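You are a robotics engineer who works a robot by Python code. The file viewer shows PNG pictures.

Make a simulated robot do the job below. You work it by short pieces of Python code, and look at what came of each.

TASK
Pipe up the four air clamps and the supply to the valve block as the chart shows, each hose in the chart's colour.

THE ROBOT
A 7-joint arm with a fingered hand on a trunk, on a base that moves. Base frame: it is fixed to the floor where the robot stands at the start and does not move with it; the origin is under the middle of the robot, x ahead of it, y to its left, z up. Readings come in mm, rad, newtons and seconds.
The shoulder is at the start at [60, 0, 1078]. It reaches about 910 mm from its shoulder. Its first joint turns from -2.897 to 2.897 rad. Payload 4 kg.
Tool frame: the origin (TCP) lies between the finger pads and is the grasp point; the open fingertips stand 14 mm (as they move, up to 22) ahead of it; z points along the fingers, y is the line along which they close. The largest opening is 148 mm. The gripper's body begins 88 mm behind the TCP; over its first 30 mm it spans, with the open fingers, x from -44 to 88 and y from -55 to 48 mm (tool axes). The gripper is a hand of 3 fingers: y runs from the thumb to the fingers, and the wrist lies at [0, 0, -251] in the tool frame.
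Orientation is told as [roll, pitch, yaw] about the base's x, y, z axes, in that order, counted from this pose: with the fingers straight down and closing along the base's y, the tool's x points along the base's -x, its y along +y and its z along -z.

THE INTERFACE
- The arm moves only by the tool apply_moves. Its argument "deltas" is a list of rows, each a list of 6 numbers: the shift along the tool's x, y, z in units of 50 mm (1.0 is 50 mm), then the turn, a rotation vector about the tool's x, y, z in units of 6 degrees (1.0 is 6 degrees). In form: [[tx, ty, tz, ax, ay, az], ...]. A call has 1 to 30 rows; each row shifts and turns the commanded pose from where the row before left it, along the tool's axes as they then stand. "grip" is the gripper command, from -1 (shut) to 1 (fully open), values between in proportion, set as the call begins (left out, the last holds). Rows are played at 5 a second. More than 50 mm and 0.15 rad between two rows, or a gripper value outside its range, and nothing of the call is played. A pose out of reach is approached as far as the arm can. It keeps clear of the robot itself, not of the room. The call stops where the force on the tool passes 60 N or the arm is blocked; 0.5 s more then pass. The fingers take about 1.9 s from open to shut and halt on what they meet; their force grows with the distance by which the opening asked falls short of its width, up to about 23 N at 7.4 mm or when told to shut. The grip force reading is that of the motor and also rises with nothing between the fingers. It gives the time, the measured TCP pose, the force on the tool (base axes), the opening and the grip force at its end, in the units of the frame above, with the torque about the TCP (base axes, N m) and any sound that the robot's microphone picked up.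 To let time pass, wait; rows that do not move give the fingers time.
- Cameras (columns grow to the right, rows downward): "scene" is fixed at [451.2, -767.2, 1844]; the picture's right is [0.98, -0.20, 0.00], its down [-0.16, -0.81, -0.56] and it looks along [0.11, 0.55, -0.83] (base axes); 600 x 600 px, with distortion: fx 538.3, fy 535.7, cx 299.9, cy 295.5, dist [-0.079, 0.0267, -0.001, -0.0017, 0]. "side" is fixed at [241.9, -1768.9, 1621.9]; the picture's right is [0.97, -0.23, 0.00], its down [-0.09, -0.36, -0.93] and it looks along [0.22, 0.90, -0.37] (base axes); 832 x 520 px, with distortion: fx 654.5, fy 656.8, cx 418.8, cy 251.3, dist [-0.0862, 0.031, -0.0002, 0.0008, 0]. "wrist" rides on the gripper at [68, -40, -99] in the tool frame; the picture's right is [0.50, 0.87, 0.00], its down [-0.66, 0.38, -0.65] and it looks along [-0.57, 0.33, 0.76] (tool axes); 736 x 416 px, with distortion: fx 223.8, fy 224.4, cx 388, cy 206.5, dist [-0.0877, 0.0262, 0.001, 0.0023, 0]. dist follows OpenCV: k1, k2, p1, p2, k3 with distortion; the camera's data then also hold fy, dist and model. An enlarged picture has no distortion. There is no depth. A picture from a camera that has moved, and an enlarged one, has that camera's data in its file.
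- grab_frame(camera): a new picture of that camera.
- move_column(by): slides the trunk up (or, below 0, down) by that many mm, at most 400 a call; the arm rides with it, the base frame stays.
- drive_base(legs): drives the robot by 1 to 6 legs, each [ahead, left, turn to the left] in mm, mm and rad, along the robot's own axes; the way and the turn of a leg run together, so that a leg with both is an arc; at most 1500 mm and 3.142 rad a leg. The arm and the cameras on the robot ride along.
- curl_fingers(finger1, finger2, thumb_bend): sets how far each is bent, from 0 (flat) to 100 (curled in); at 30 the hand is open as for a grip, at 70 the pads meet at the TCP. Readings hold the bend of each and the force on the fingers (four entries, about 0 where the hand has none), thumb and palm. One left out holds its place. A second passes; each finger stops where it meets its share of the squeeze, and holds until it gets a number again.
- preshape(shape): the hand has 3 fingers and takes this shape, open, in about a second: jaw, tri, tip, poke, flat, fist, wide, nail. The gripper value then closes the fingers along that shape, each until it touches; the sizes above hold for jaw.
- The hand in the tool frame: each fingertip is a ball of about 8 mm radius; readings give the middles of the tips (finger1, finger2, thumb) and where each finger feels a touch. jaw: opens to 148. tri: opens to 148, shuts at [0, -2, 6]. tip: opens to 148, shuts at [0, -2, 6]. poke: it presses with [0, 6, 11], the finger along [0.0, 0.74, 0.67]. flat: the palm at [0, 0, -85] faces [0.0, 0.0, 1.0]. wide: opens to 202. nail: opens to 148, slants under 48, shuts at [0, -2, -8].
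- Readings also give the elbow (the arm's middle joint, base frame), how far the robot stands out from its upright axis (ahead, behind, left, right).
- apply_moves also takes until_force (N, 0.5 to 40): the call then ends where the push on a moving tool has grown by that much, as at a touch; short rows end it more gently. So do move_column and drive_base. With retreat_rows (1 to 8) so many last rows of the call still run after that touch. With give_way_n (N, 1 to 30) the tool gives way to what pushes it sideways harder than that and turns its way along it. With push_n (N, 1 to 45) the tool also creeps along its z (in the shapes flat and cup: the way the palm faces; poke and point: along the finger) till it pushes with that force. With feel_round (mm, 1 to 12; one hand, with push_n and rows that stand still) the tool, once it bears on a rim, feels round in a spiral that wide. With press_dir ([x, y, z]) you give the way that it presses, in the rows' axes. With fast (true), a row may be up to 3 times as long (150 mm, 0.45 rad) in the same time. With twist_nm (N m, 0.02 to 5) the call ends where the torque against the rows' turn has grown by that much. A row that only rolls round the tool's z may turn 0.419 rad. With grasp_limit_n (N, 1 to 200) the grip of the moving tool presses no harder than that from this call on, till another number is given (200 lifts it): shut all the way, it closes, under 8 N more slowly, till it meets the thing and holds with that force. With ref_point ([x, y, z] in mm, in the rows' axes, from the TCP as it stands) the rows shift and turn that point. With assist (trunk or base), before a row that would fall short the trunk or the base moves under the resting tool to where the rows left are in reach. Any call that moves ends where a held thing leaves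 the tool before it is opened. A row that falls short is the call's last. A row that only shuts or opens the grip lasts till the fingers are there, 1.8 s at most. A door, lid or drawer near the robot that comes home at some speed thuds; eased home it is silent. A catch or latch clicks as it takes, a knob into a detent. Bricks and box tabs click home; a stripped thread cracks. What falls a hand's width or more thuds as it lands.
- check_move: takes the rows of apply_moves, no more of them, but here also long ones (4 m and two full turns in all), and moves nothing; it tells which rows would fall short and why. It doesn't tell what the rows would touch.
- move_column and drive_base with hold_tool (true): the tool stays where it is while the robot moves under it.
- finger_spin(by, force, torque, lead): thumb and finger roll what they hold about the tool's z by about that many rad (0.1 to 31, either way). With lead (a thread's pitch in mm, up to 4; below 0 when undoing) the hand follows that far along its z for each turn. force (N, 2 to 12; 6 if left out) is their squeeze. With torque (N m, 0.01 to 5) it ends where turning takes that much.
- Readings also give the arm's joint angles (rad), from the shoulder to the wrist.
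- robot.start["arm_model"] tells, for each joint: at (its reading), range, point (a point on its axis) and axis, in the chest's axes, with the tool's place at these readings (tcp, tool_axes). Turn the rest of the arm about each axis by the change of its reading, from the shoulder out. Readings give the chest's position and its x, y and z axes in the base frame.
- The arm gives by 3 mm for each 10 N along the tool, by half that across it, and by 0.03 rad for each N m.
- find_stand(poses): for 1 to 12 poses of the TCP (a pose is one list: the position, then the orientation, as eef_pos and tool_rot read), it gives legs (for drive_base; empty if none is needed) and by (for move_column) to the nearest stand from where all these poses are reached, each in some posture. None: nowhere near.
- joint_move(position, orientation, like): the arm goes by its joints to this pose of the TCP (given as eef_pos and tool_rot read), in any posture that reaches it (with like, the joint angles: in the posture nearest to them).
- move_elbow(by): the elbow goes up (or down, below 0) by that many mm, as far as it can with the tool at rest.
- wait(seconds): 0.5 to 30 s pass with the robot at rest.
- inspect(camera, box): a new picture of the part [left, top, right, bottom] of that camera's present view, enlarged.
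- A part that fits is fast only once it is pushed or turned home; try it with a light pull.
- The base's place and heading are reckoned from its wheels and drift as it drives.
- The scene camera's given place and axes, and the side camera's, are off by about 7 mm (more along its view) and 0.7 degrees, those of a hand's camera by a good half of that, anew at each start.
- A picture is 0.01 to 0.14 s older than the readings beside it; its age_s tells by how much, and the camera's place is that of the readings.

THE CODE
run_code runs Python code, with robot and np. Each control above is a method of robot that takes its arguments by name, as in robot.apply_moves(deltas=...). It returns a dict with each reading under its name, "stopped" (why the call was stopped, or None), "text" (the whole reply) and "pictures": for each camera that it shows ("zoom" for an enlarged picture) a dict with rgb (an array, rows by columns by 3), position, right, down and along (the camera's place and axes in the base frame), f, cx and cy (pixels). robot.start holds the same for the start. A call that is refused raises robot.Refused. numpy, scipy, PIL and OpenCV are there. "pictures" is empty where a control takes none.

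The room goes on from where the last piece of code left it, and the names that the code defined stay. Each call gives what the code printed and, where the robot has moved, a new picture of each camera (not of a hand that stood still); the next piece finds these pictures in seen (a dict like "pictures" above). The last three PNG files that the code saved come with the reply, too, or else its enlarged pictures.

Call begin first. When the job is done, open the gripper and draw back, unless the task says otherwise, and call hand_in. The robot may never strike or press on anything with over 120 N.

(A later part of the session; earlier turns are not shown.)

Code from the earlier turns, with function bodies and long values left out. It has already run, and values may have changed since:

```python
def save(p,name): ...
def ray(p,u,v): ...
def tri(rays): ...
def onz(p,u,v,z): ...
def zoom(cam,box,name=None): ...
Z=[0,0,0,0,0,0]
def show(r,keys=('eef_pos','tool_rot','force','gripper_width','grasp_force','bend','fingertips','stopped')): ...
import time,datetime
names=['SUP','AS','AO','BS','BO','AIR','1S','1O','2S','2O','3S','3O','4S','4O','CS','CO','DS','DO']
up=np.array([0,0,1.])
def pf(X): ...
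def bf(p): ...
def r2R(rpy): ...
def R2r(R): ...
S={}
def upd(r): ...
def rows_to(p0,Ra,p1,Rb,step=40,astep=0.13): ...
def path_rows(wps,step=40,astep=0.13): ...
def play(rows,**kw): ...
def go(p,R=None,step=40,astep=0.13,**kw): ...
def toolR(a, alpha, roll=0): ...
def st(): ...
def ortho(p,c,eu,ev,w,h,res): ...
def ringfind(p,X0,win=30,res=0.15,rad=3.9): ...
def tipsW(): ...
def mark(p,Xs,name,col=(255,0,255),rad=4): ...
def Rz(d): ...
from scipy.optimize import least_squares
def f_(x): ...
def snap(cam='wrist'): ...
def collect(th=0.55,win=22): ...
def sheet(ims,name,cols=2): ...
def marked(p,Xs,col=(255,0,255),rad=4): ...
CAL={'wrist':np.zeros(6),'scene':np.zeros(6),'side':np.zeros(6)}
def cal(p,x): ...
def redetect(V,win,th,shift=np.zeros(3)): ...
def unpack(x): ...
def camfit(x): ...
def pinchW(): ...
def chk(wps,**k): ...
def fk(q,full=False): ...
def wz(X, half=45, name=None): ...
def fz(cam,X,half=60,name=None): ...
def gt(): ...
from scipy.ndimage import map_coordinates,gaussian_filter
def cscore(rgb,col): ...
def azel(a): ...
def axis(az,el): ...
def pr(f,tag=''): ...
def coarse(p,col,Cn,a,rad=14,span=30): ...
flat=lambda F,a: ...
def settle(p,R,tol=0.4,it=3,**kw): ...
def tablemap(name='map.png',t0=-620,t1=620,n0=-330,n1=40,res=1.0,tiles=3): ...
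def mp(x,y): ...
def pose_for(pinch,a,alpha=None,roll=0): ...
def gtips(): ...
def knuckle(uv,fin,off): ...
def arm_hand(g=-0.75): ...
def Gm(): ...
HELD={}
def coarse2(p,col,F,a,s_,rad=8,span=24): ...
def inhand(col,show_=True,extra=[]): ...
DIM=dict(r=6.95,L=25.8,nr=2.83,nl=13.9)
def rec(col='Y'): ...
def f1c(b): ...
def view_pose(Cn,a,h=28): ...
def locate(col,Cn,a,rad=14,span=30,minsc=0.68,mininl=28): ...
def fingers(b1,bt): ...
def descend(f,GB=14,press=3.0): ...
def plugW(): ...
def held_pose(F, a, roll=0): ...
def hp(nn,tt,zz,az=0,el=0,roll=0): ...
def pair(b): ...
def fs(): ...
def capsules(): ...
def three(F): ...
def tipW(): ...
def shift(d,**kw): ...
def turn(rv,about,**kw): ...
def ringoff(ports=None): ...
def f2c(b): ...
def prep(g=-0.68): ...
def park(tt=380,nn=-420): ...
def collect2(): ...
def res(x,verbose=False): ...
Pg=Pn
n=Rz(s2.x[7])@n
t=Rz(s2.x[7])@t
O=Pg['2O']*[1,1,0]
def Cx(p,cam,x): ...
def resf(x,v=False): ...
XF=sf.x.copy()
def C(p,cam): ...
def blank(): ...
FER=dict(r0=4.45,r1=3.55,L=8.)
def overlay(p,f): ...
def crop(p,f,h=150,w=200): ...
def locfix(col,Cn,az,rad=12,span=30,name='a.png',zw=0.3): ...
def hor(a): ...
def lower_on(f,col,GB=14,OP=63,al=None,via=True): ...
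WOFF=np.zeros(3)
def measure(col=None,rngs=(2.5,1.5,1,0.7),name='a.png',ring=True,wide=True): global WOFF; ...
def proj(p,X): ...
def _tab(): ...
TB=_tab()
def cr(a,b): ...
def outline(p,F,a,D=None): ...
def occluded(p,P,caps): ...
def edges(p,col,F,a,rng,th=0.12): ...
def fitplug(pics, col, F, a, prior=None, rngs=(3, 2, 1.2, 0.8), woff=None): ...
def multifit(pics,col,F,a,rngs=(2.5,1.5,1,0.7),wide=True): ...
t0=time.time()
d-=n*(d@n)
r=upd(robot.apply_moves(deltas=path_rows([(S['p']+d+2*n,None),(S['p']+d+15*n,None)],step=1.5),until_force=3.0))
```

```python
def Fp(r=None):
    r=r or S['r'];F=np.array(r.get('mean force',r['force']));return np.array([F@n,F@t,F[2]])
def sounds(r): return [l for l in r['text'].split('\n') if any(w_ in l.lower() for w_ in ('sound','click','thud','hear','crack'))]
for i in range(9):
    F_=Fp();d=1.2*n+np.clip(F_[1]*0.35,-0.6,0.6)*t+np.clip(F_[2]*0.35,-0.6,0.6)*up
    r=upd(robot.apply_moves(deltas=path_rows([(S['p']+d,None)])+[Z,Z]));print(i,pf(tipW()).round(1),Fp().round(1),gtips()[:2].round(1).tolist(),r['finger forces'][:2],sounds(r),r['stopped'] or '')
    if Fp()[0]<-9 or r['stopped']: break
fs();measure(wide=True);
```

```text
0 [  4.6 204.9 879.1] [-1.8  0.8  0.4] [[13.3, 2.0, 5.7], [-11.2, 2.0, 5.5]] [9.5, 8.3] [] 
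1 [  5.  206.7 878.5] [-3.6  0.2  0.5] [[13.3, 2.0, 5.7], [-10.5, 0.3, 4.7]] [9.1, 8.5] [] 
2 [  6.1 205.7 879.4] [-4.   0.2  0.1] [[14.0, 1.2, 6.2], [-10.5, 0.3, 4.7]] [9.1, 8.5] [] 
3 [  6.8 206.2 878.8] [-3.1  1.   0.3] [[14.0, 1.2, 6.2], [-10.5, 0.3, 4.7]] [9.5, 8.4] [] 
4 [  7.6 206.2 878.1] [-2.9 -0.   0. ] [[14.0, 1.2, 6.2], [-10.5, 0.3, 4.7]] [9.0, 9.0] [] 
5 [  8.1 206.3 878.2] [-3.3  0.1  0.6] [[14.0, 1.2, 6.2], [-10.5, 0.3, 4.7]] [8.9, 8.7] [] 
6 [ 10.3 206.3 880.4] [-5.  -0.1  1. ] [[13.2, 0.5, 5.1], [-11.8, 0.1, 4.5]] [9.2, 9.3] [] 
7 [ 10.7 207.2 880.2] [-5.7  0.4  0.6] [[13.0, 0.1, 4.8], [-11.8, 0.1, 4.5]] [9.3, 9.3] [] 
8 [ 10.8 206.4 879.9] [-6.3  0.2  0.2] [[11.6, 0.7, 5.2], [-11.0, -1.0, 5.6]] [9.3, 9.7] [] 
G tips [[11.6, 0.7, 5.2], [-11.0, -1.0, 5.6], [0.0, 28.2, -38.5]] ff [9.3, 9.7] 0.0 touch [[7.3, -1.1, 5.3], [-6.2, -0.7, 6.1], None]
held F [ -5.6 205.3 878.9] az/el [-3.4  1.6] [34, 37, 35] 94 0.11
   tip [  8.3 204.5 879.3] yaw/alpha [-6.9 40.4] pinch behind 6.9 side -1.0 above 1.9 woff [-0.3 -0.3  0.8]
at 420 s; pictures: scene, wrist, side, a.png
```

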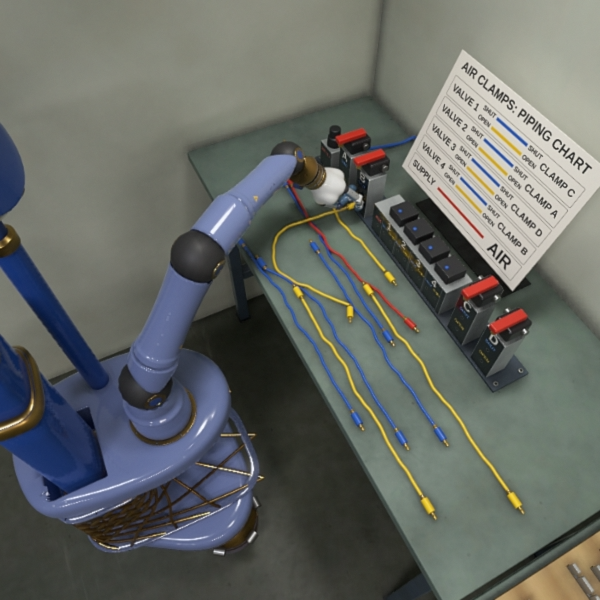

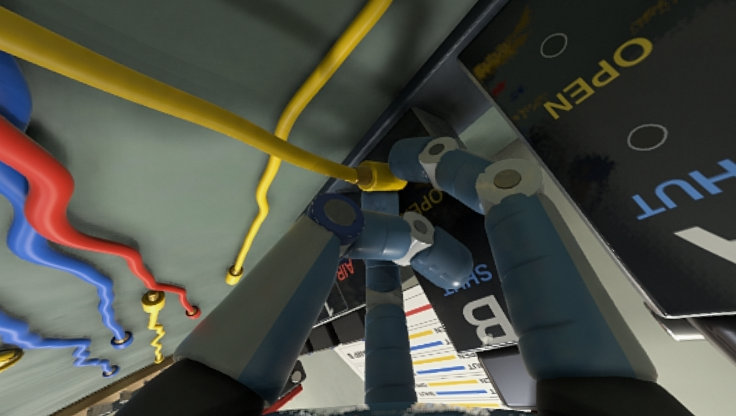

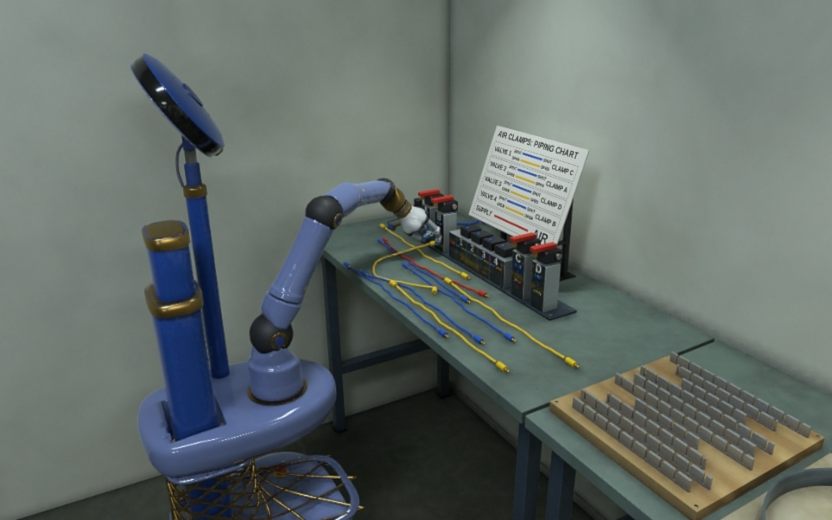

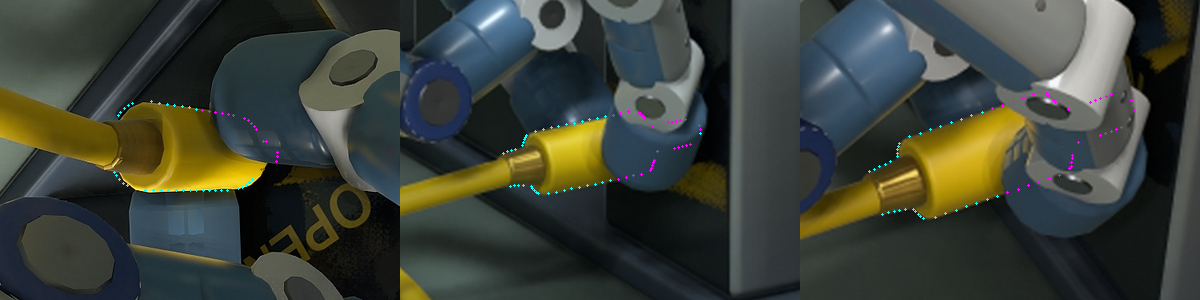

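```python
shift(-3.5*n,tail=[Z,Z]);print(Fp().round(1))
Fw,aw=plugW()
pair(64);print(Fp().round(1));fs()
r=shift(-14*n-1.5*up,tail=[Z,Z]);print(Fp().round(1));fs()
def track(F,a,**k):
    G=Gm();HELD.update(F=G.T@(F-S['p']),a=G.T@a);return measure(**k)
f=track(Pg['BO']-6*n,n)
```

```text
[-1.7  0.5  0.9]
[-1.7 -0.3  0.2]
G tips [[17.4, 8.6, 5.8], [-14.1, 8.1, 7.3], [0.1, 28.6, -38.8]] ff [0.0, 4.5] 0.0 touch [None, [-17.5, 15.6, 11.6], None]
[-0.3 -0.4  0.1]
G tips [[17.4, 8.6, 5.8], [-18.2, 9.5, 5.8], [0.1, 28.6, -38.8]] ff [0.0, 0.0] 0.0 touch None
held F [ -5.4 205.7 878.6] az/el [-1.3  1.1] [34, 35, 30] 88 0.1
   tip [  8.6 205.4 878.9] yaw/alpha [-4.6 40.4] pinch behind 12.2 side 0.1 above 4.7 woff [1.5 0.6 0.1]
at 423 s; pictures: scene, wrist, side, a.png
```

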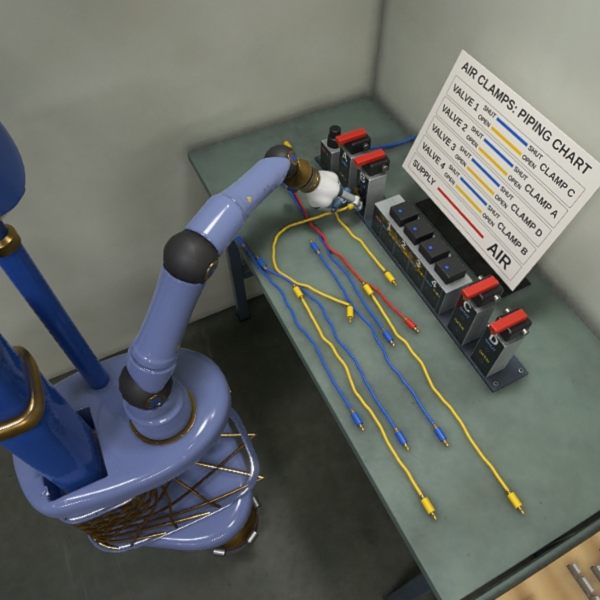

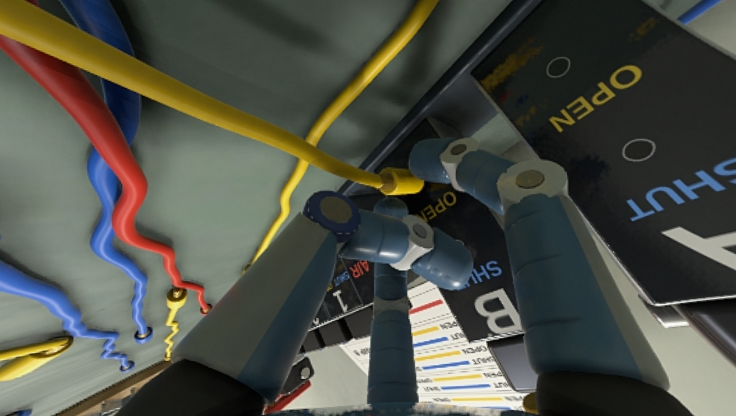

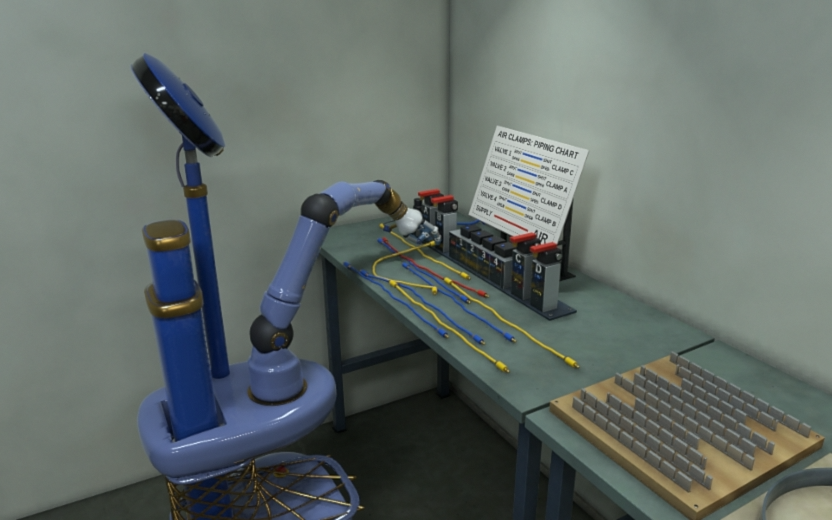

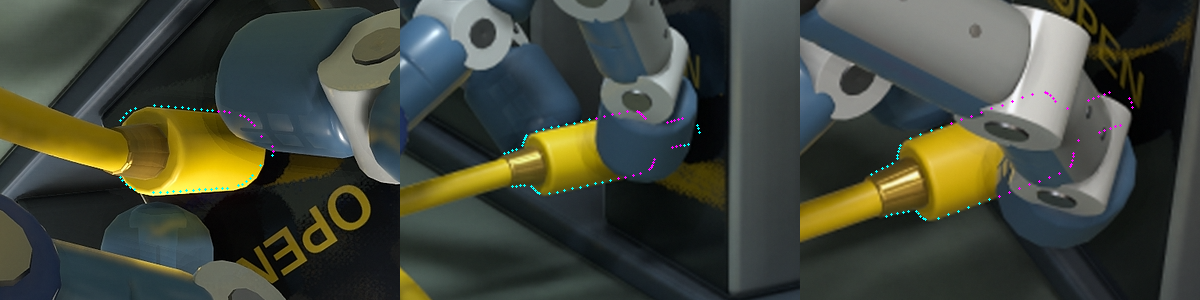

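```python
def fork_pose(X,al=40,roll=-10,y=6.3):
    G=toolR(n,al,roll);return X-G@np.array([0,y,6.]),G
Fw=f['F'].copy()
go(*fork_pose(Fw-40*n+1.2*up),step=8);settle(*fork_pose(Fw-40*n+1.2*up),tol=0.6,it=2)
pair(68);print(Fp().round(1));fs()
def tipsP(): return pf(tipsW()[:2].mean(0))
r=upd(robot.apply_moves(deltas=path_rows([(S['p']+16*n,None)],step=1.5),until_force=4));print(tipsP().round(1),Fp().round(1),sounds(r),r['stopped']);fs()
for i in range(10):
    F_=Fp();d=1.5*n+np.clip(F_[1]*0.3,-0.5,0.5)*t+np.clip(F_[2]*0.3,-0.5,0.5)*up
    r=upd(robot.apply_moves(deltas=path_rows([(S['p']+d,None)])+[Z,Z]));print(i,tipsP().round(1),Fp().round(1),gtips()[:2].round(1).tolist(),r['finger forces'][:2],sounds(r),r['stopped'] or '')
    if Fp()[0]<-13 or r['stopped'] or sounds(r): break
fs();f=track(Pg['BO']-2.5*n,n)
```

```text
[ 0.3  0.4 -0.1]
G tips [[11.0, 6.8, 7.1], [-10.2, 5.9, 6.3], [0.6, 28.5, -40.0]] ff [0.0, 0.1] 0.0 touch None
[-35.9 204.9 879.3] [-5.   1.5 -0.8] [] stopped in row 10: the force on the tool changed by as much as was asked; the commanded pose now lies on the row's line, as far along as the tool got
G tips [[9.9, 7.7, 7.2], [-11.0, 7.1, 5.3], [0.6, 28.5, -40.0]] ff [4.0, 2.2] 0.0 touch [[4.6, 8.5, 10.0], [-6.4, 9.4, 11.4], None]
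0 [-34.2 204.9 881.2] [-7.3  0.7 -0.4] [[9.9, 7.7, 7.2], [-11.4, 6.2, 5.1]] [4.9, 3.2] [] 
1 [-35.7 206.5 879.7] [-6.9  0.1  0.3] [[11.1, 3.9, 4.7], [-10.1, 3.8, 5.3]] [1.3, 3.4] [] 
2 [-30.8 204.2 882.1] [-7.3  0.7  0.6] [[8.9, 3.3, 6.9], [-12.4, 10.9, 8.1]] [6.4, 2.4] [] 
3 [-29.  207.9 881.2] [-2.7 -0.5  1.7] [[12.1, 16.7, 7.1], [-7.9, -4.4, 2.0]] [1.5, 2.3] [] 
4 [-23.4 206.1 881.6] [-2.6  0.1  0.8] [[12.5, 9.9, 7.4], [-13.1, 8.2, 8.0]] [2.3, 1.9] [] stopped in row 3: the held thing left the tool; the commanded pose is now the measured one
G tips [[12.5, 9.9, 7.4], [-13.1, 8.2, 8.0], [-0.4, 28.7, -38.9]] ff [2.3, 1.9] 0.0 touch [[5.7, 8.0, 10.0], [-6.6, 7.8, 10.7], None]
held F [ -4.3 205.4 878. ] az/el [0.6 1.8] [29, 33, 26] 73 0.1
   tip [  9.7 205.5 878.5] yaw/alpha [ 0.3 38.7] pinch behind 18.0 side 0.1 above 4.1 woff [ 0.9 -0.1 -0.1]
at 434 s; pictures: scene, wrist, side, a.png
```

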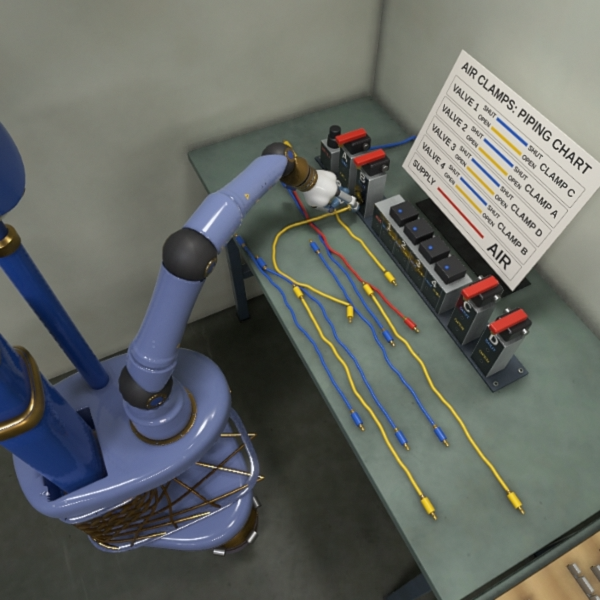

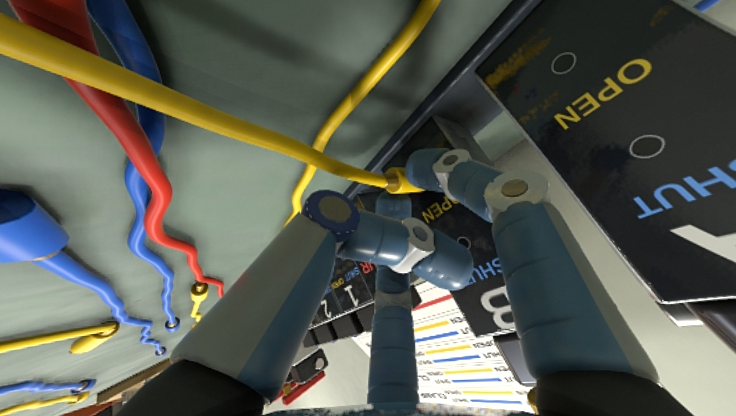

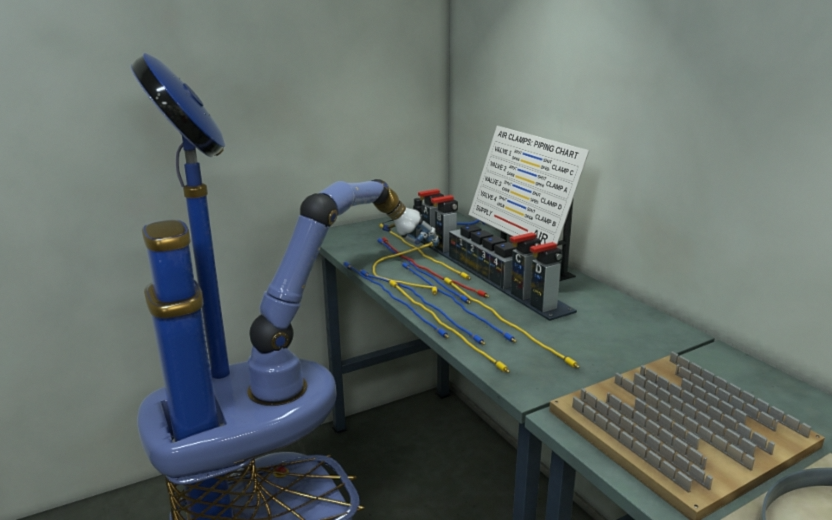

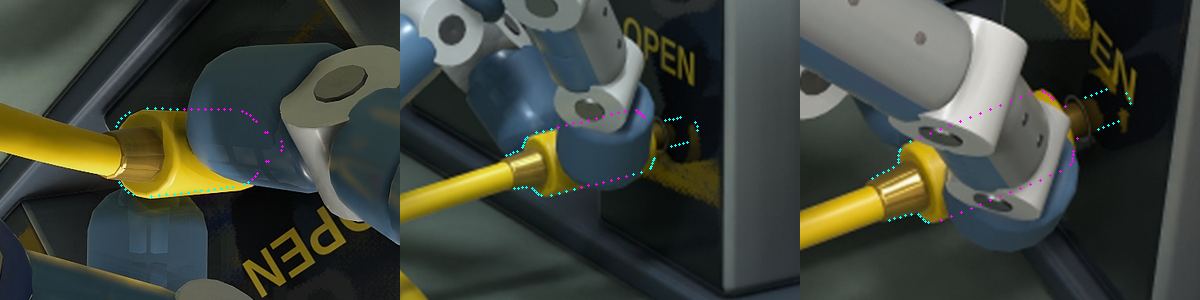

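```python
pair(62);Fw=f['F'].copy()
go(*fork_pose(Fw-20*n+1.0*up,45,-10,8.5),step=6,astep=0.05);settle(*fork_pose(Fw-20*n+1.0*up,45,-10,8.5),tol=0.6,it=2)
pair(68.5);print(Fp().round(1));fs()
f=track(Fw,n,name=None)
for i in range(12):
    F_=Fp();d=2.0*n+np.clip(F_[1]*0.3,-0.7,0.7)*t+np.clip(F_[2]*0.4,-1,1)*up
    r=upd(robot.apply_moves(deltas=path_rows([(S['p']+d,None)])+[Z,Z]));print(i,tipsP().round(1),Fp().round(1),gtips()[:2].round(1).tolist(),r['finger forces'][:2],sounds(r),r['stopped'] or '')
    if Fp()[0]<-17 or r['stopped'] or sounds(r) or tipsP()[0]>-14: break
fs();f=track(Pg['BO']-2.5*n,n)
```

```text
[1.2 0.3 1.3]
G tips [[12.1, 5.4, 6.7], [-12.0, 5.2, 7.0], [-0.4, 28.7, -38.9]] ff [8.8, 8.2] 0.1 touch [[7.1, 4.3, 8.1], [-7.7, 4.4, 7.2], None]
held F [ -3.9 205.5 878. ] az/el [-0.2  3.1] [25, 27, 25] 66 0.11
   tip [ 10.  205.5 878.7] yaw/alpha [-1.2 42.4] pinch behind 20.6 side -0.8 above 1.4 woff [ 0.9 -0.4  0.4]
0 [-25.9 205.  878.3] [1.4 0.4 2.2] [[13.0, 4.7, 7.2], [-12.0, 5.2, 7.0]] [9.2, 8.8] [] 
1 [-24.8 206.1 880.7] [-3.7 -0.2  1. ] [[12.6, 7.6, 5.3], [-13.2, 7.4, 6.3]] [7.6, 7.8] [] 
2 [-23.1 204.9 879.3] [-3.4  0.8  1.5] [[11.5, 3.8, 6.1], [-12.3, 3.8, 6.4]] [8.6, 7.8] [] 
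3 [-19.4 205.8 880.8] [-5.6  0.2 -0. ] [[13.1, 8.4, 7.1], [-12.0, 6.9, 6.9]] [7.9, 8.5] [] 
4 [-19.6 205.8 879.3] [-5.   1.2  2.2] [[11.1, 3.4, 8.1], [-12.2, 3.0, 5.9]] [7.9, 6.3] [] 
5 [-13.1 207.6 884.7] [-4.3 -1.   0.6] [[11.7, 11.5, 7.1], [-10.2, 10.6, 6.9]] [6.6, 6.1] [] 
G tips [[11.7, 11.5, 7.1], [-10.2, 10.6, 6.9], [0.4, 28.1, -40.7]] ff [6.6, 6.1] 0.0 touch [[5.7, 9.2, 9.2], [-4.5, 9.4, 8.4], None]
held F [ -4.1 205.7 878.4] az/el [-1.6  0.8] [34, 35, 31] 81 0.11
   tip [  9.9 205.3 878.6] yaw/alpha [-2.  44.8] pinch behind 7.7 side -0.6 above 5.7 woff [ 1.2 -1.3 -0.7]
at 444 s; pictures: scene, wrist, side, a.png
```

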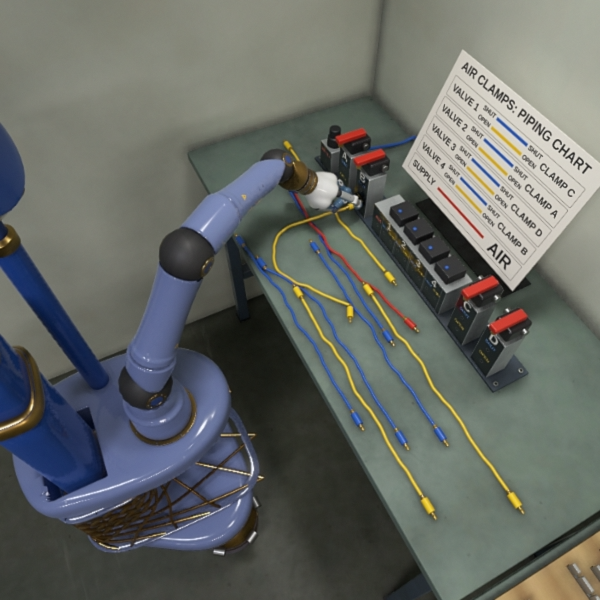

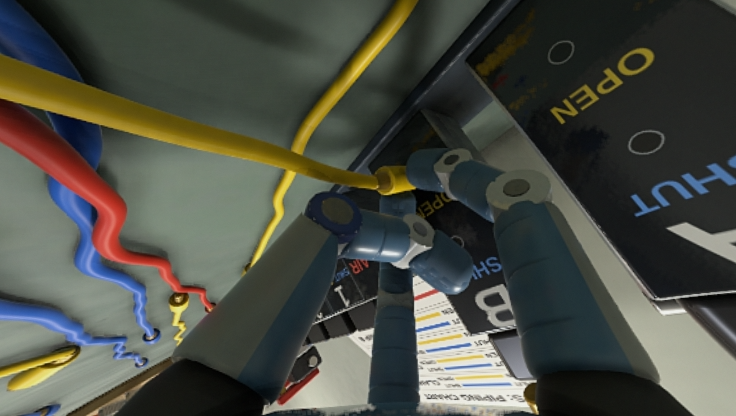

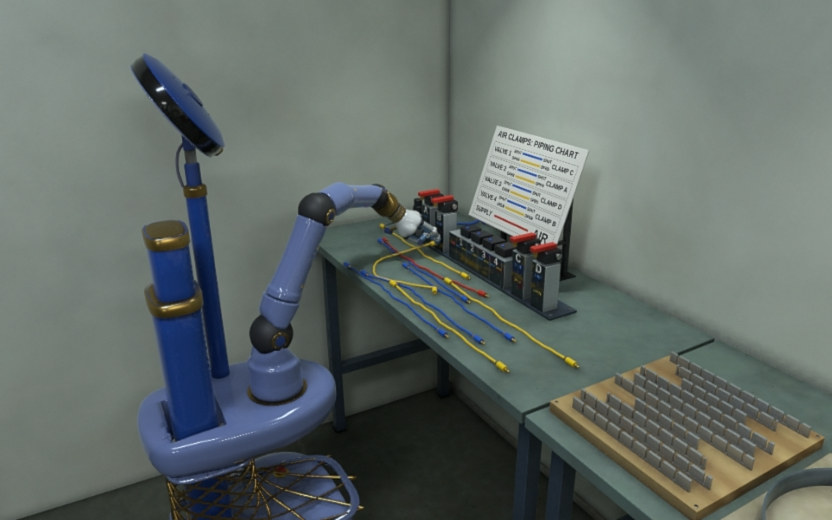

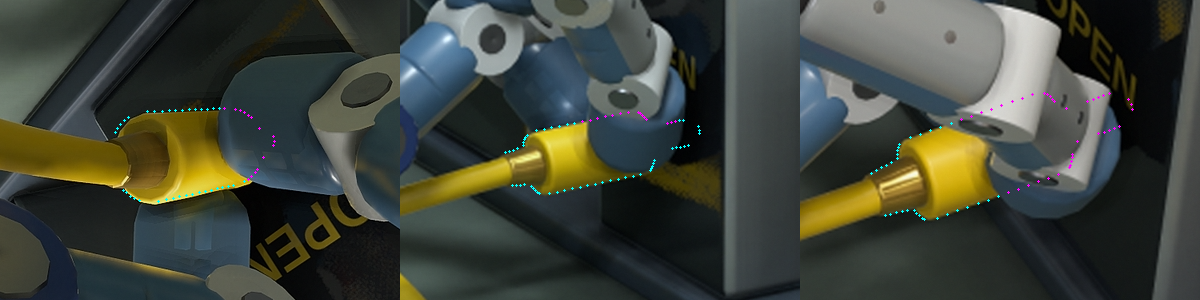

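```python
KNOWN=set(S['r'].keys())|{'touch','mean force'};LOG=[]
def upd(r):
    S['r']=r; S['p']=np.array(r['eef_pos'],float); S['R']=r2R(r['tool_rot'])
    ex={k:r[k] for k in r if k not in KNOWN and not k.startswith('joints allow')};sd=sounds(r)
    if ex or sd: print('  !!',r['time'],ex,sd);LOG.append((r['time'],sd))
    return r
shift(-4*n);pair(61);shift(-20*n+12*up);shift(-25*n+35*up)
upd(robot.apply_moves(deltas=[Z]*2,grip=-0.55));print(S['r']['shape']);fs()
LT=Rz(60)
def tri_pose(X,al=55,roll=-10):
    # X: point on the tool axis in the plane of the fingertips
    G=toolR(n,al,roll);return X-G@np.array([0,0,6.]),G@LT
Fw=f['F'].copy();X=Fw-30.5*n+1*up
go(*tri_pose(X-25*n+45*up));st()
go(*tri_pose(X-5*n+15*up),step=8);go(*tri_pose(X),step=5);settle(*tri_pose(X),tol=0.6,it=2);st();print(pf(tipsW()).round(1),Fp().round(1))
f=track(Fw,n);zs=fz('side',X,90,'b.png')
```

```text
jaw
G tips [[20.8, 11.7, 6.4], [-20.7, 11.8, 6.1], [0.1, -23.1, 5.5]] ff [0.0, 0.1] 0.0 touch None
pf [-65.2 208.4 927.9] rot [0.776, 0.657, -1.967] F [-0.4, 0.0, 0.3] q [-0.29  0.21  0.35  1.68 -1.08  0.74  2.18] elb [-527.   47. 1131.] bend [61.0, 61.0, 61.0] ff [0.0, 0.1, 0.0, 0.0, 0.0, 0.0] t 451.6 
pf [-38.9 208.4 882.3] rot [0.774, 0.661, -1.967] F [0.7, 0.8, -0.6] q [-0.31  0.3   0.3   1.69 -1.21  0.67  2.32] elb [-499.   54. 1120.] bend [61.0, 61.0, 61.0] ff [0.1, 0.1, 0.0, 0.0, 0.0, 0.1] t 455.3 
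[[-20.  211.3 897.9]
 [-40.9 185.8 872.7]
 [-41.2 227.5 865.5]] [ 0.9  0.6 -0.6]
held F [ -3.4 205.4 878.4] az/el [-0.4  1.9] [38, 38, 60] 115 0.11
   tip [ 10.6 205.3 878.9] yaw/alpha [30.9 69. ] pinch behind 26.7 side 0.6 above 10.9 woff [ 0.1 -0.2  0.6]
at 455 s; pictures: scene, wrist, side, a.png, b.png
```

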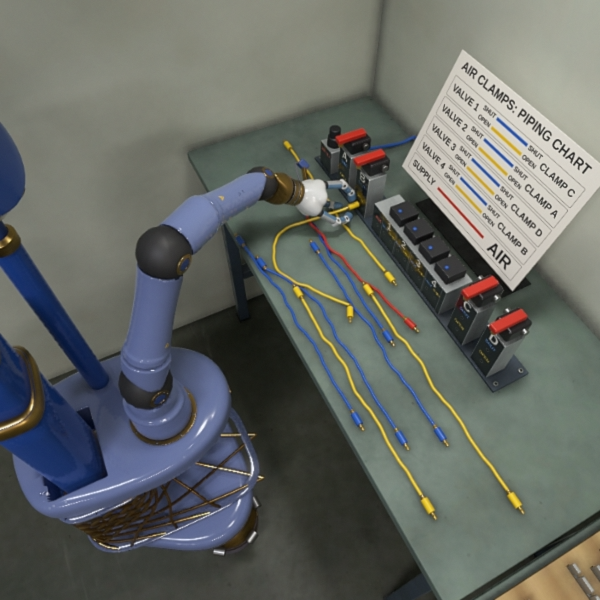

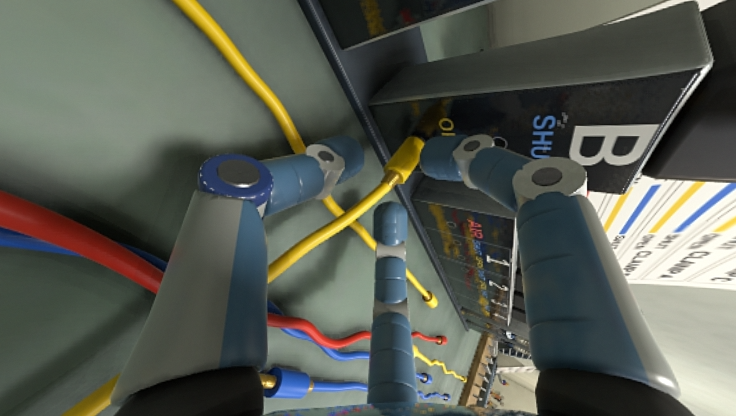

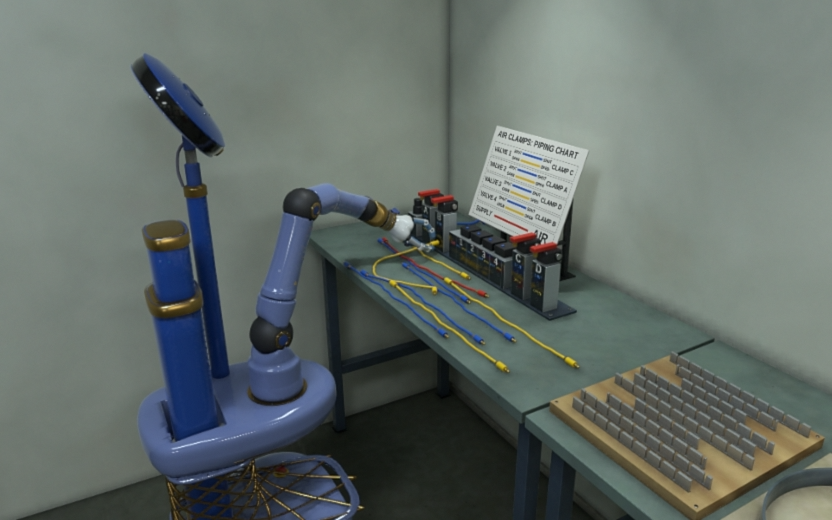

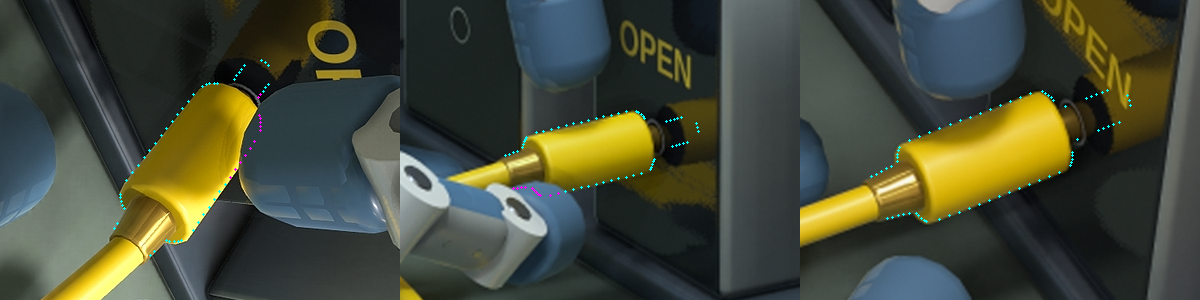

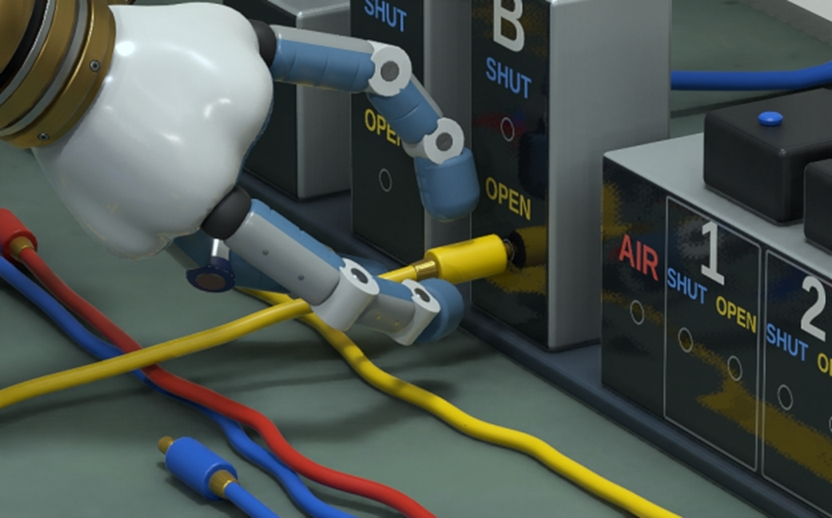

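```python
r=upd(robot.apply_moves(deltas=[Z]*3,grip=-1));print(pf(tipsW()).round(1).tolist(),Fp().round(1),r['grasp_force']);fs()
for i in range(12):
    F_=Fp();d=1.8*n+np.clip(F_[1]*0.25,-0.7,0.7)*t+np.clip(F_[2]*0.25,-0.7,0.7)*up
    r=upd(robot.apply_moves(deltas=path_rows([(S['p']+d,None)])+[Z,Z]));print(i,pf(S['p']).round(1),pf(tipsW())[:,0].round(1),Fp().round(1),r['finger forces'],r['stopped'] or '')
    if Fp()[0]<-20 or r['stopped'] or sounds(r) or pf(tipsW())[0,0]>-13: break
fs();f=track(Pg['BO']-2*n,n)
```

```text
[[-30.1, 210.0, 891.9], [-37.7, 196.2, 880.5], [-37.8, 215.5, 877.1]] [-0.4  0.2  1. ] 22.9
G tips [[9.4, 5.3, 4.9], [-9.9, 7.5, 6.4], [0.0, -9.4, 6.3]] ff [19.0, 9.2] 7.8 touch [[7.4, 6.9, 14.0], [-6.5, 1.9, 7.3], [-2.6, -4.2, 6.8]]
0 [-39.7 207.9 886.6] [-29.8 -37.1 -37.2] [-3.   1.   4.7] [21.4, 9.5, 0.0, 0.0, 8.4, 0.0] 
1 [-39.3 208.2 887.1] [-29.4 -36.7 -36.8] [-6.4  0.2  4.6] [20.3, 9.9, 0.1, 0.0, 8.3, 0.0] 
2 [-39.2 208.9 887.2] [-29.3 -36.6 -36.7] [-9.6  0.3  3.5] [19.1, 10.5, 0.0, 0.0, 8.8, 0.0] 
3 [-37.8 207.4 887.3] [-29.9 -35.2 -35.3] [-14.7  -1.    3.6] [17.9, 11.1, 0.1, 0.1, 9.1, 0.0] 
4 [-37.3 207.7 887.6] [-29.4 -34.7 -34.9] [-16.4  -0.4   2.4] [18.1, 12.3, 0.0, 0.0, 9.5, 0.0] 
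  !! 461.5 {'heard': 'snap'} ['heard: snap']
5 [-33.1 208.7 888.7] [-29.3 -31.3 -31.3] [-9.9  0.9  2. ] [19.0, 19.4, 0.0, 0.0, 21.2, 0.1] 
G tips [[2.9, 2.8, 1.9], [-10.3, 5.2, 6.6], [0.0, -6.9, 4.6]] ff [19.0, 19.4] 21.2 touch [[0.4, 1.1, 8.5], [-8.6, 1.9, 10.7], [-2.1, -3.7, 8.1]]
held F [-2.000e-01  2.053e+02  8.792e+02] az/el [0.7 3.2] [18, 23, 25] 59 0.11
   tip [ 13.8 205.5 880. ] yaw/alpha [32.3 68.4] pinch behind 29.1 side 5.6 above 8.8 woff [0.5 0.  1.5]
at 462 s; pictures: scene, wrist, side, a.png
```

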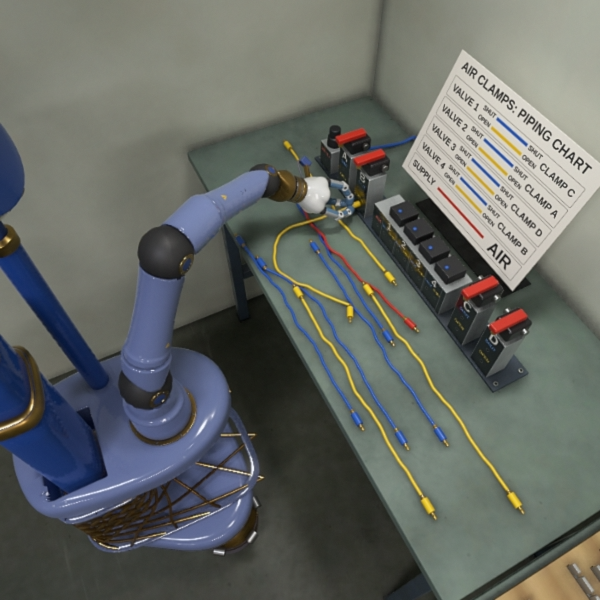

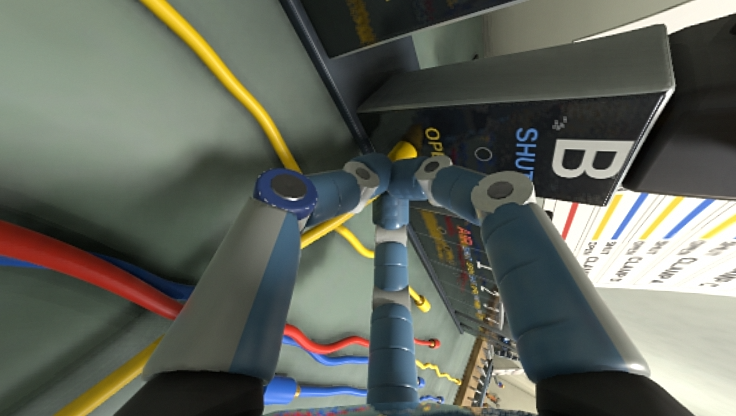

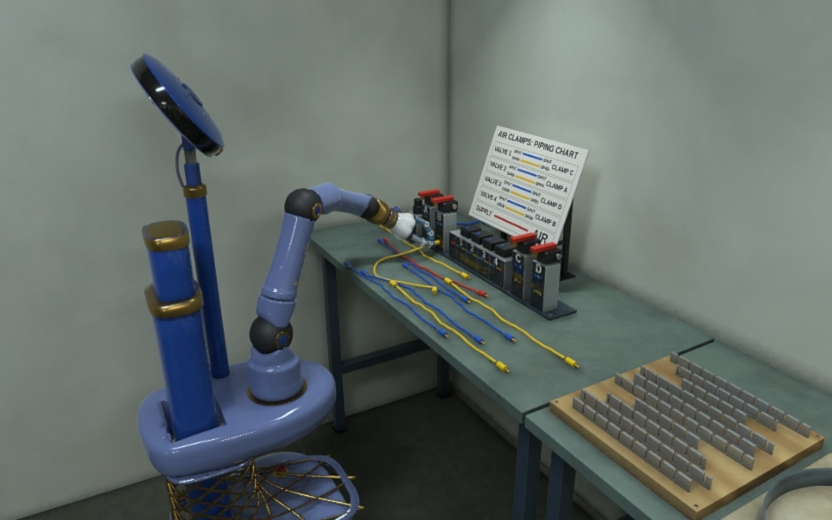

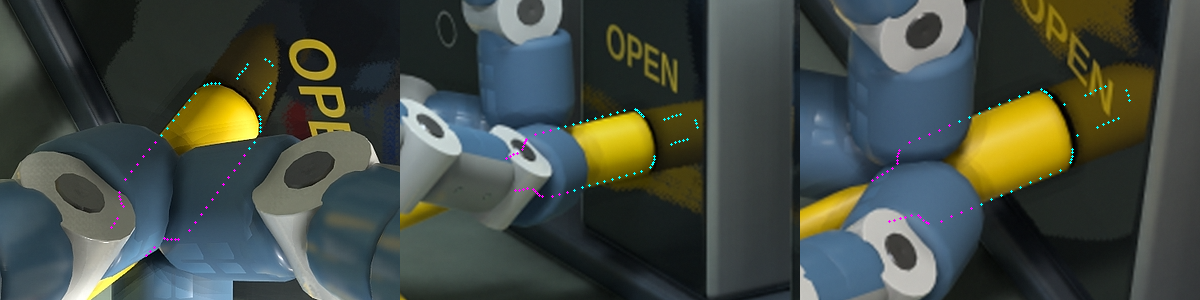

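```python
DONE={'BO':'Y2'}
shift(-3*n);r=upd(robot.apply_moves(deltas=[Z]*2,grip=-0.6));print(Fp().round(1))
shift(-12*n+25*up);shift(-40*n+50*up,step=20)
def hand_pinch():
    upd(robot.apply_moves(deltas=[Z],grip=-0.2))
    for i in range(2): upd(robot.curl_fingers(thumb_bend=100))
    pair(62)
hand_pinch();park();st()
def seated(k,col,name='a.png'):
    pics=[fz('scene',Pg[k]-13*n,50),fz('side',Pg[k]-13*n,40)];best=None
    for d in (0,3.5):
        f=fitplug(pics,col,Pg[k]-d*n,n,prior=lambda F,a:[(F-Pg[k])@t*0.5,(F-Pg[k])[2]*0.5],rngs=(2,1.2,0.7))
        if best is None or f['inl']>best['inl']: best=f
    pr(best,k)
    if name: sheet([crop(p_,best) for p_ in pics],name)
    return best
seated('BO','Y');tablemap();
```

```text
[ 0.1 -0.2  0.5]
pf [-427.3  377.2 1082.4] rot [0.353, 0.001, -0.689] F [-0.1, 0.4, -0.3] q [-0.67  0.14  0.68  0.98 -0.32  1.76  0.61] elb [-580.   71. 1137.] bend [62.0, 62.0, 100.0] ff [0.0, 0.1, 0.1, 0.1, 0.0, 0.0] t 473.7 
BO F [-1.000e-01  2.049e+02  8.790e+02] az/el [-2.6  3.8] [56, 53] 92 0.12
at 474 s; pictures: scene, wrist, side, a.png, map.png
```

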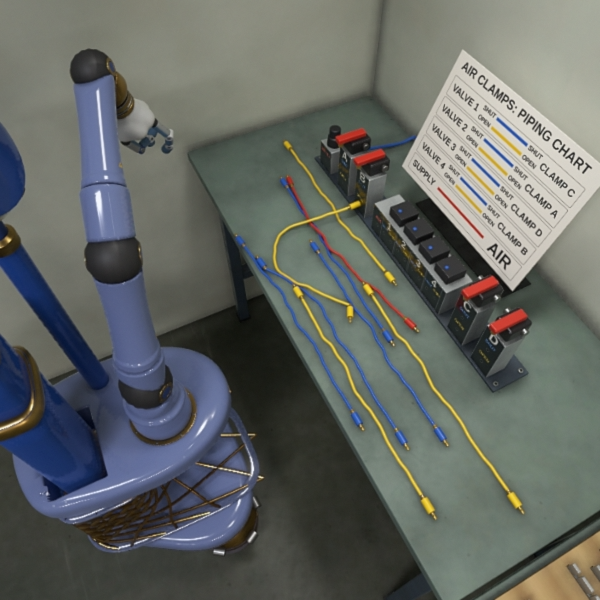

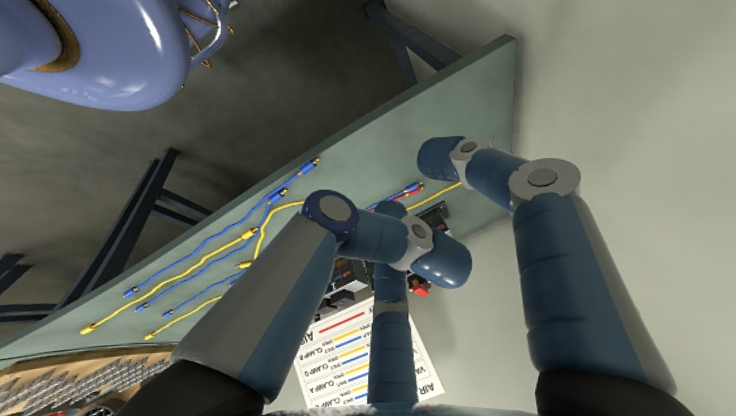

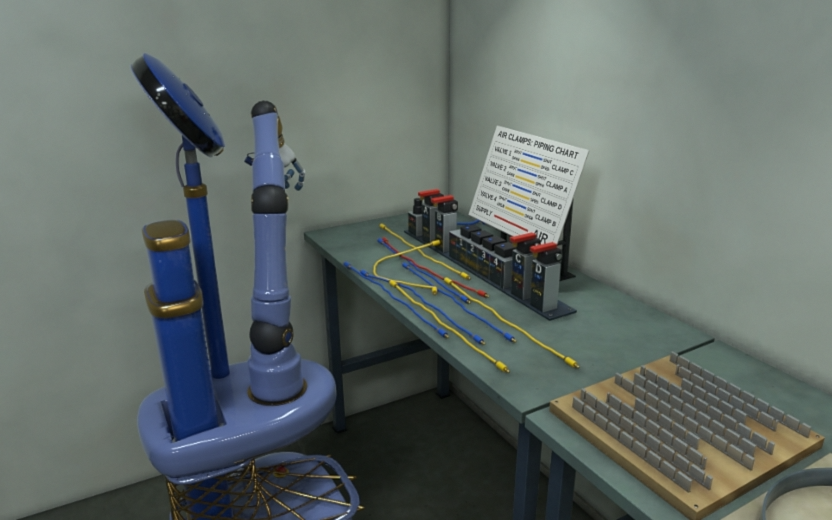

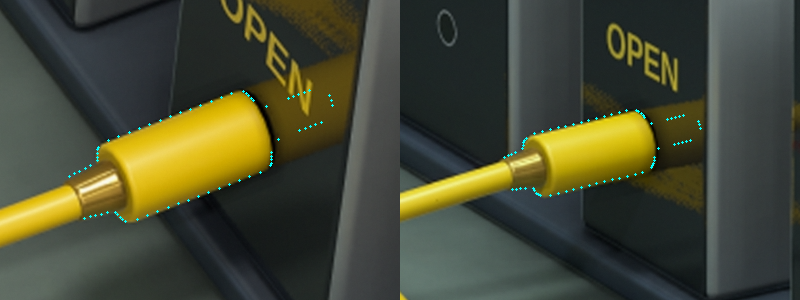

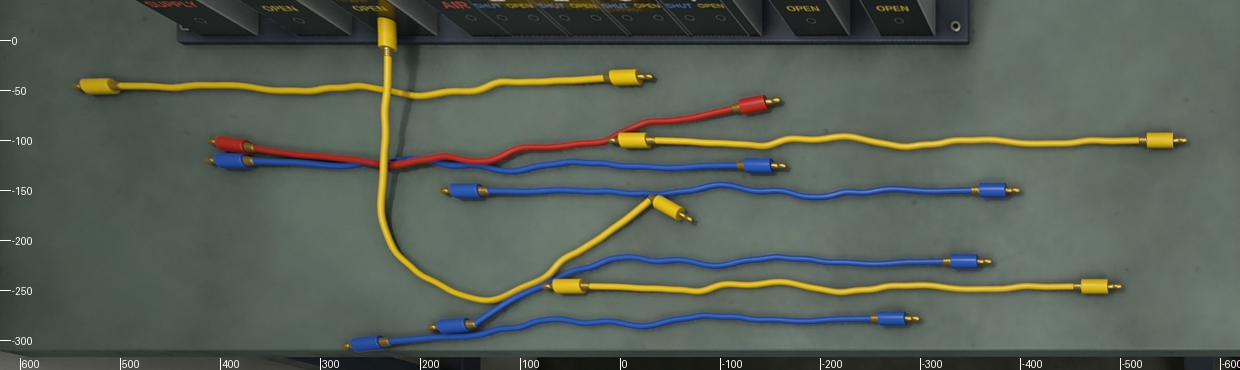

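```python
TW=dict(R=np.eye(3),d=np.zeros(3))
def W(X): return TW['R']@(np.array(X,float)-O)+O+TW['d']
def upd(r):
    S['r']=r; S['p']=W(r['eef_pos']); S['R']=TW['R']@r2R(r['tool_rot'])
    if r.get('heard'): print('  !! heard',r['heard'],'at',r['time']);LOG.append((r['time'],r['heard']))
    return r
def Cw(p,T):
    q=cal(p,CAL['wrist']);q['position']=T['R']@(q['position']-O)+O+T['d']
    for a in ('right','down','along'): q[a]=T['R']@q[a]
    return q
def C(p,cam):
    q=Cw(p,TW) if cam=='wrist' else Cx(p,cam,XF);q['cam']=cam;return q
def st():
    r=S['r'];print('pf',pf(S['p']).round(1),'F',Fp().round(1),'q',np.round(r['joint angles'],2),'elb',pf(W(r['elbow'])).round(0),'bend',r['bend'],'t',r['time'],r['stopped'] or '')
r=upd(robot.drive_base(legs=[[70,0,0]]));print(r['robot x, y, heading'],r['stands out'],r['stopped'],pf(r['chest position']))
def register(poses,win=40):
    RV=[]
    for i,(nn,tt,zz) in enumerate(poses):
        r=go(*pose_for(bf([nn,tt,zz]),n,45));upd(robot.wait(seconds=0.5));raw=snap();RV.append([raw,{}])
        for rep,wn in enumerate((win if i==0 else 26,22)):
            w=C(raw,'wrist');ob={}
            for k in names:
                if k in DONE: continue
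                d=Pg[k]-w['position'];u,v=proj(w,Pg[k])[0]
                if np.linalg.norm(d)>260 or d@w['along']<25 or not(10<u<726 and 8<v<408): continue
                Xr,uv,sc_=ringfind(w,Pg[k],wn,rad=4.0)
                if sc_>0.6: ob[k]=uv
            RV[-1][1]=ob
            def rs(x):
                T=dict(R=Rz(x[3]),d=x[:3]);o=[x/[10,10,1,0.7]]
                for raw_,ob in RV:
                    q=Cw(raw_,T)
                    for k,uv in ob.items(): o.append((proj(q,Pg[k])[0]-uv)*np.linalg.norm(Pg[k]-q['position'])/224/0.7)
                return np.concatenate(o)
            s_=least_squares(rs,np.zeros(4),loss='soft_l1');TW.update(R=Rz(s_.x[3]),d=s_.x[:3]);upd(S['r'])
        print(list(ob),s_.x.round(2),np.abs(s_.fun[4:]).max().round(1) if len(s_.fun)>4 else None)
go(*pose_for(bf([-200,330,1020]),n,45))
register([(-110,280,970),(-100,100,960),(-90,-40,930),(-90,-150,930),(-90,-260,930),(-80,-330,920),(-90,30,930)]);st();blank()
```

```text
[218.9, -215.3, 0.263] [302.0, 330.0, 431.0, 318.0] None [-617.71807514    6.53636864  807.3       ]
['AS', 'AO', 'BS'] [ 1.02  0.04 -0.04 -0.04] 0.2
['BS', 'AIR', '1S', '1O'] [-0.32 -0.67 -0.64 -0.48] 1.6
['1O', '2S', '2O', '3S', '3O', '4S', '4O'] [ 0.86 -0.49 -0.17 -0.04] 2.0
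['3O', '4S', '4O', 'CS', 'CO'] [ 0.98 -0.3  -0.13  0.09] 2.2
['CS', 'CO', 'DS', 'DO'] [ 0.83 -0.4  -0.    0.09] 2.3
['DO'] [ 0.83 -0.38 -0.04  0.04] 2.3
['AIR', '1S', '1O', '2S', '2O', '3S', '3O'] [ 0.99 -0.37  0.22 -0.03] 2.8
pf [-95.5  29.5 929.8] F [0.  0.  0.1] q [-0.32 -0.22 -0.17  2.02 -0.22  0.57  0.25] elb [-592.  -12. 1143.] bend [62.0, 62.0, 99.0] t 488.5
at 488 s; pictures: scene, wrist, side, a.png
```

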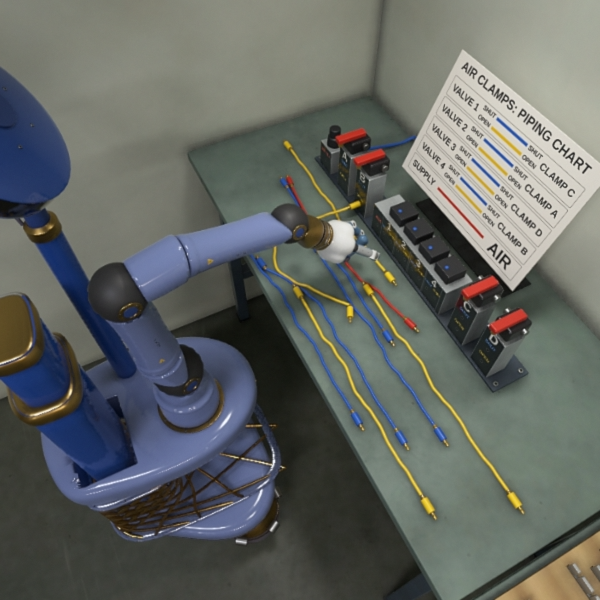

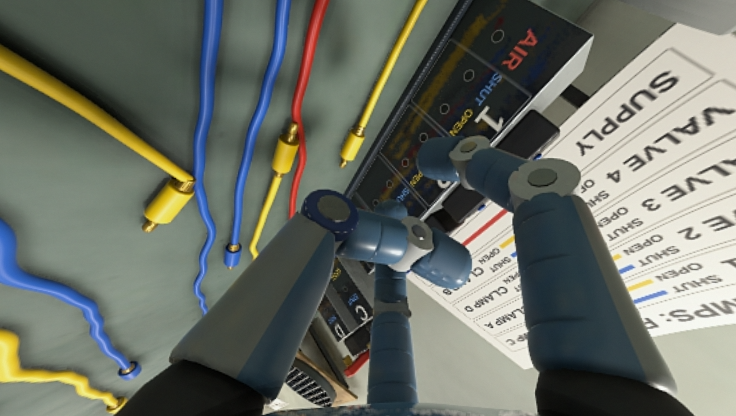

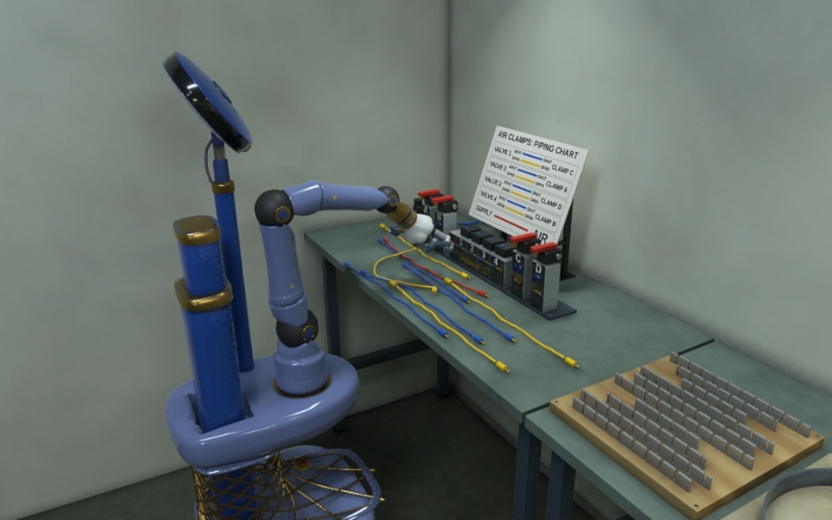

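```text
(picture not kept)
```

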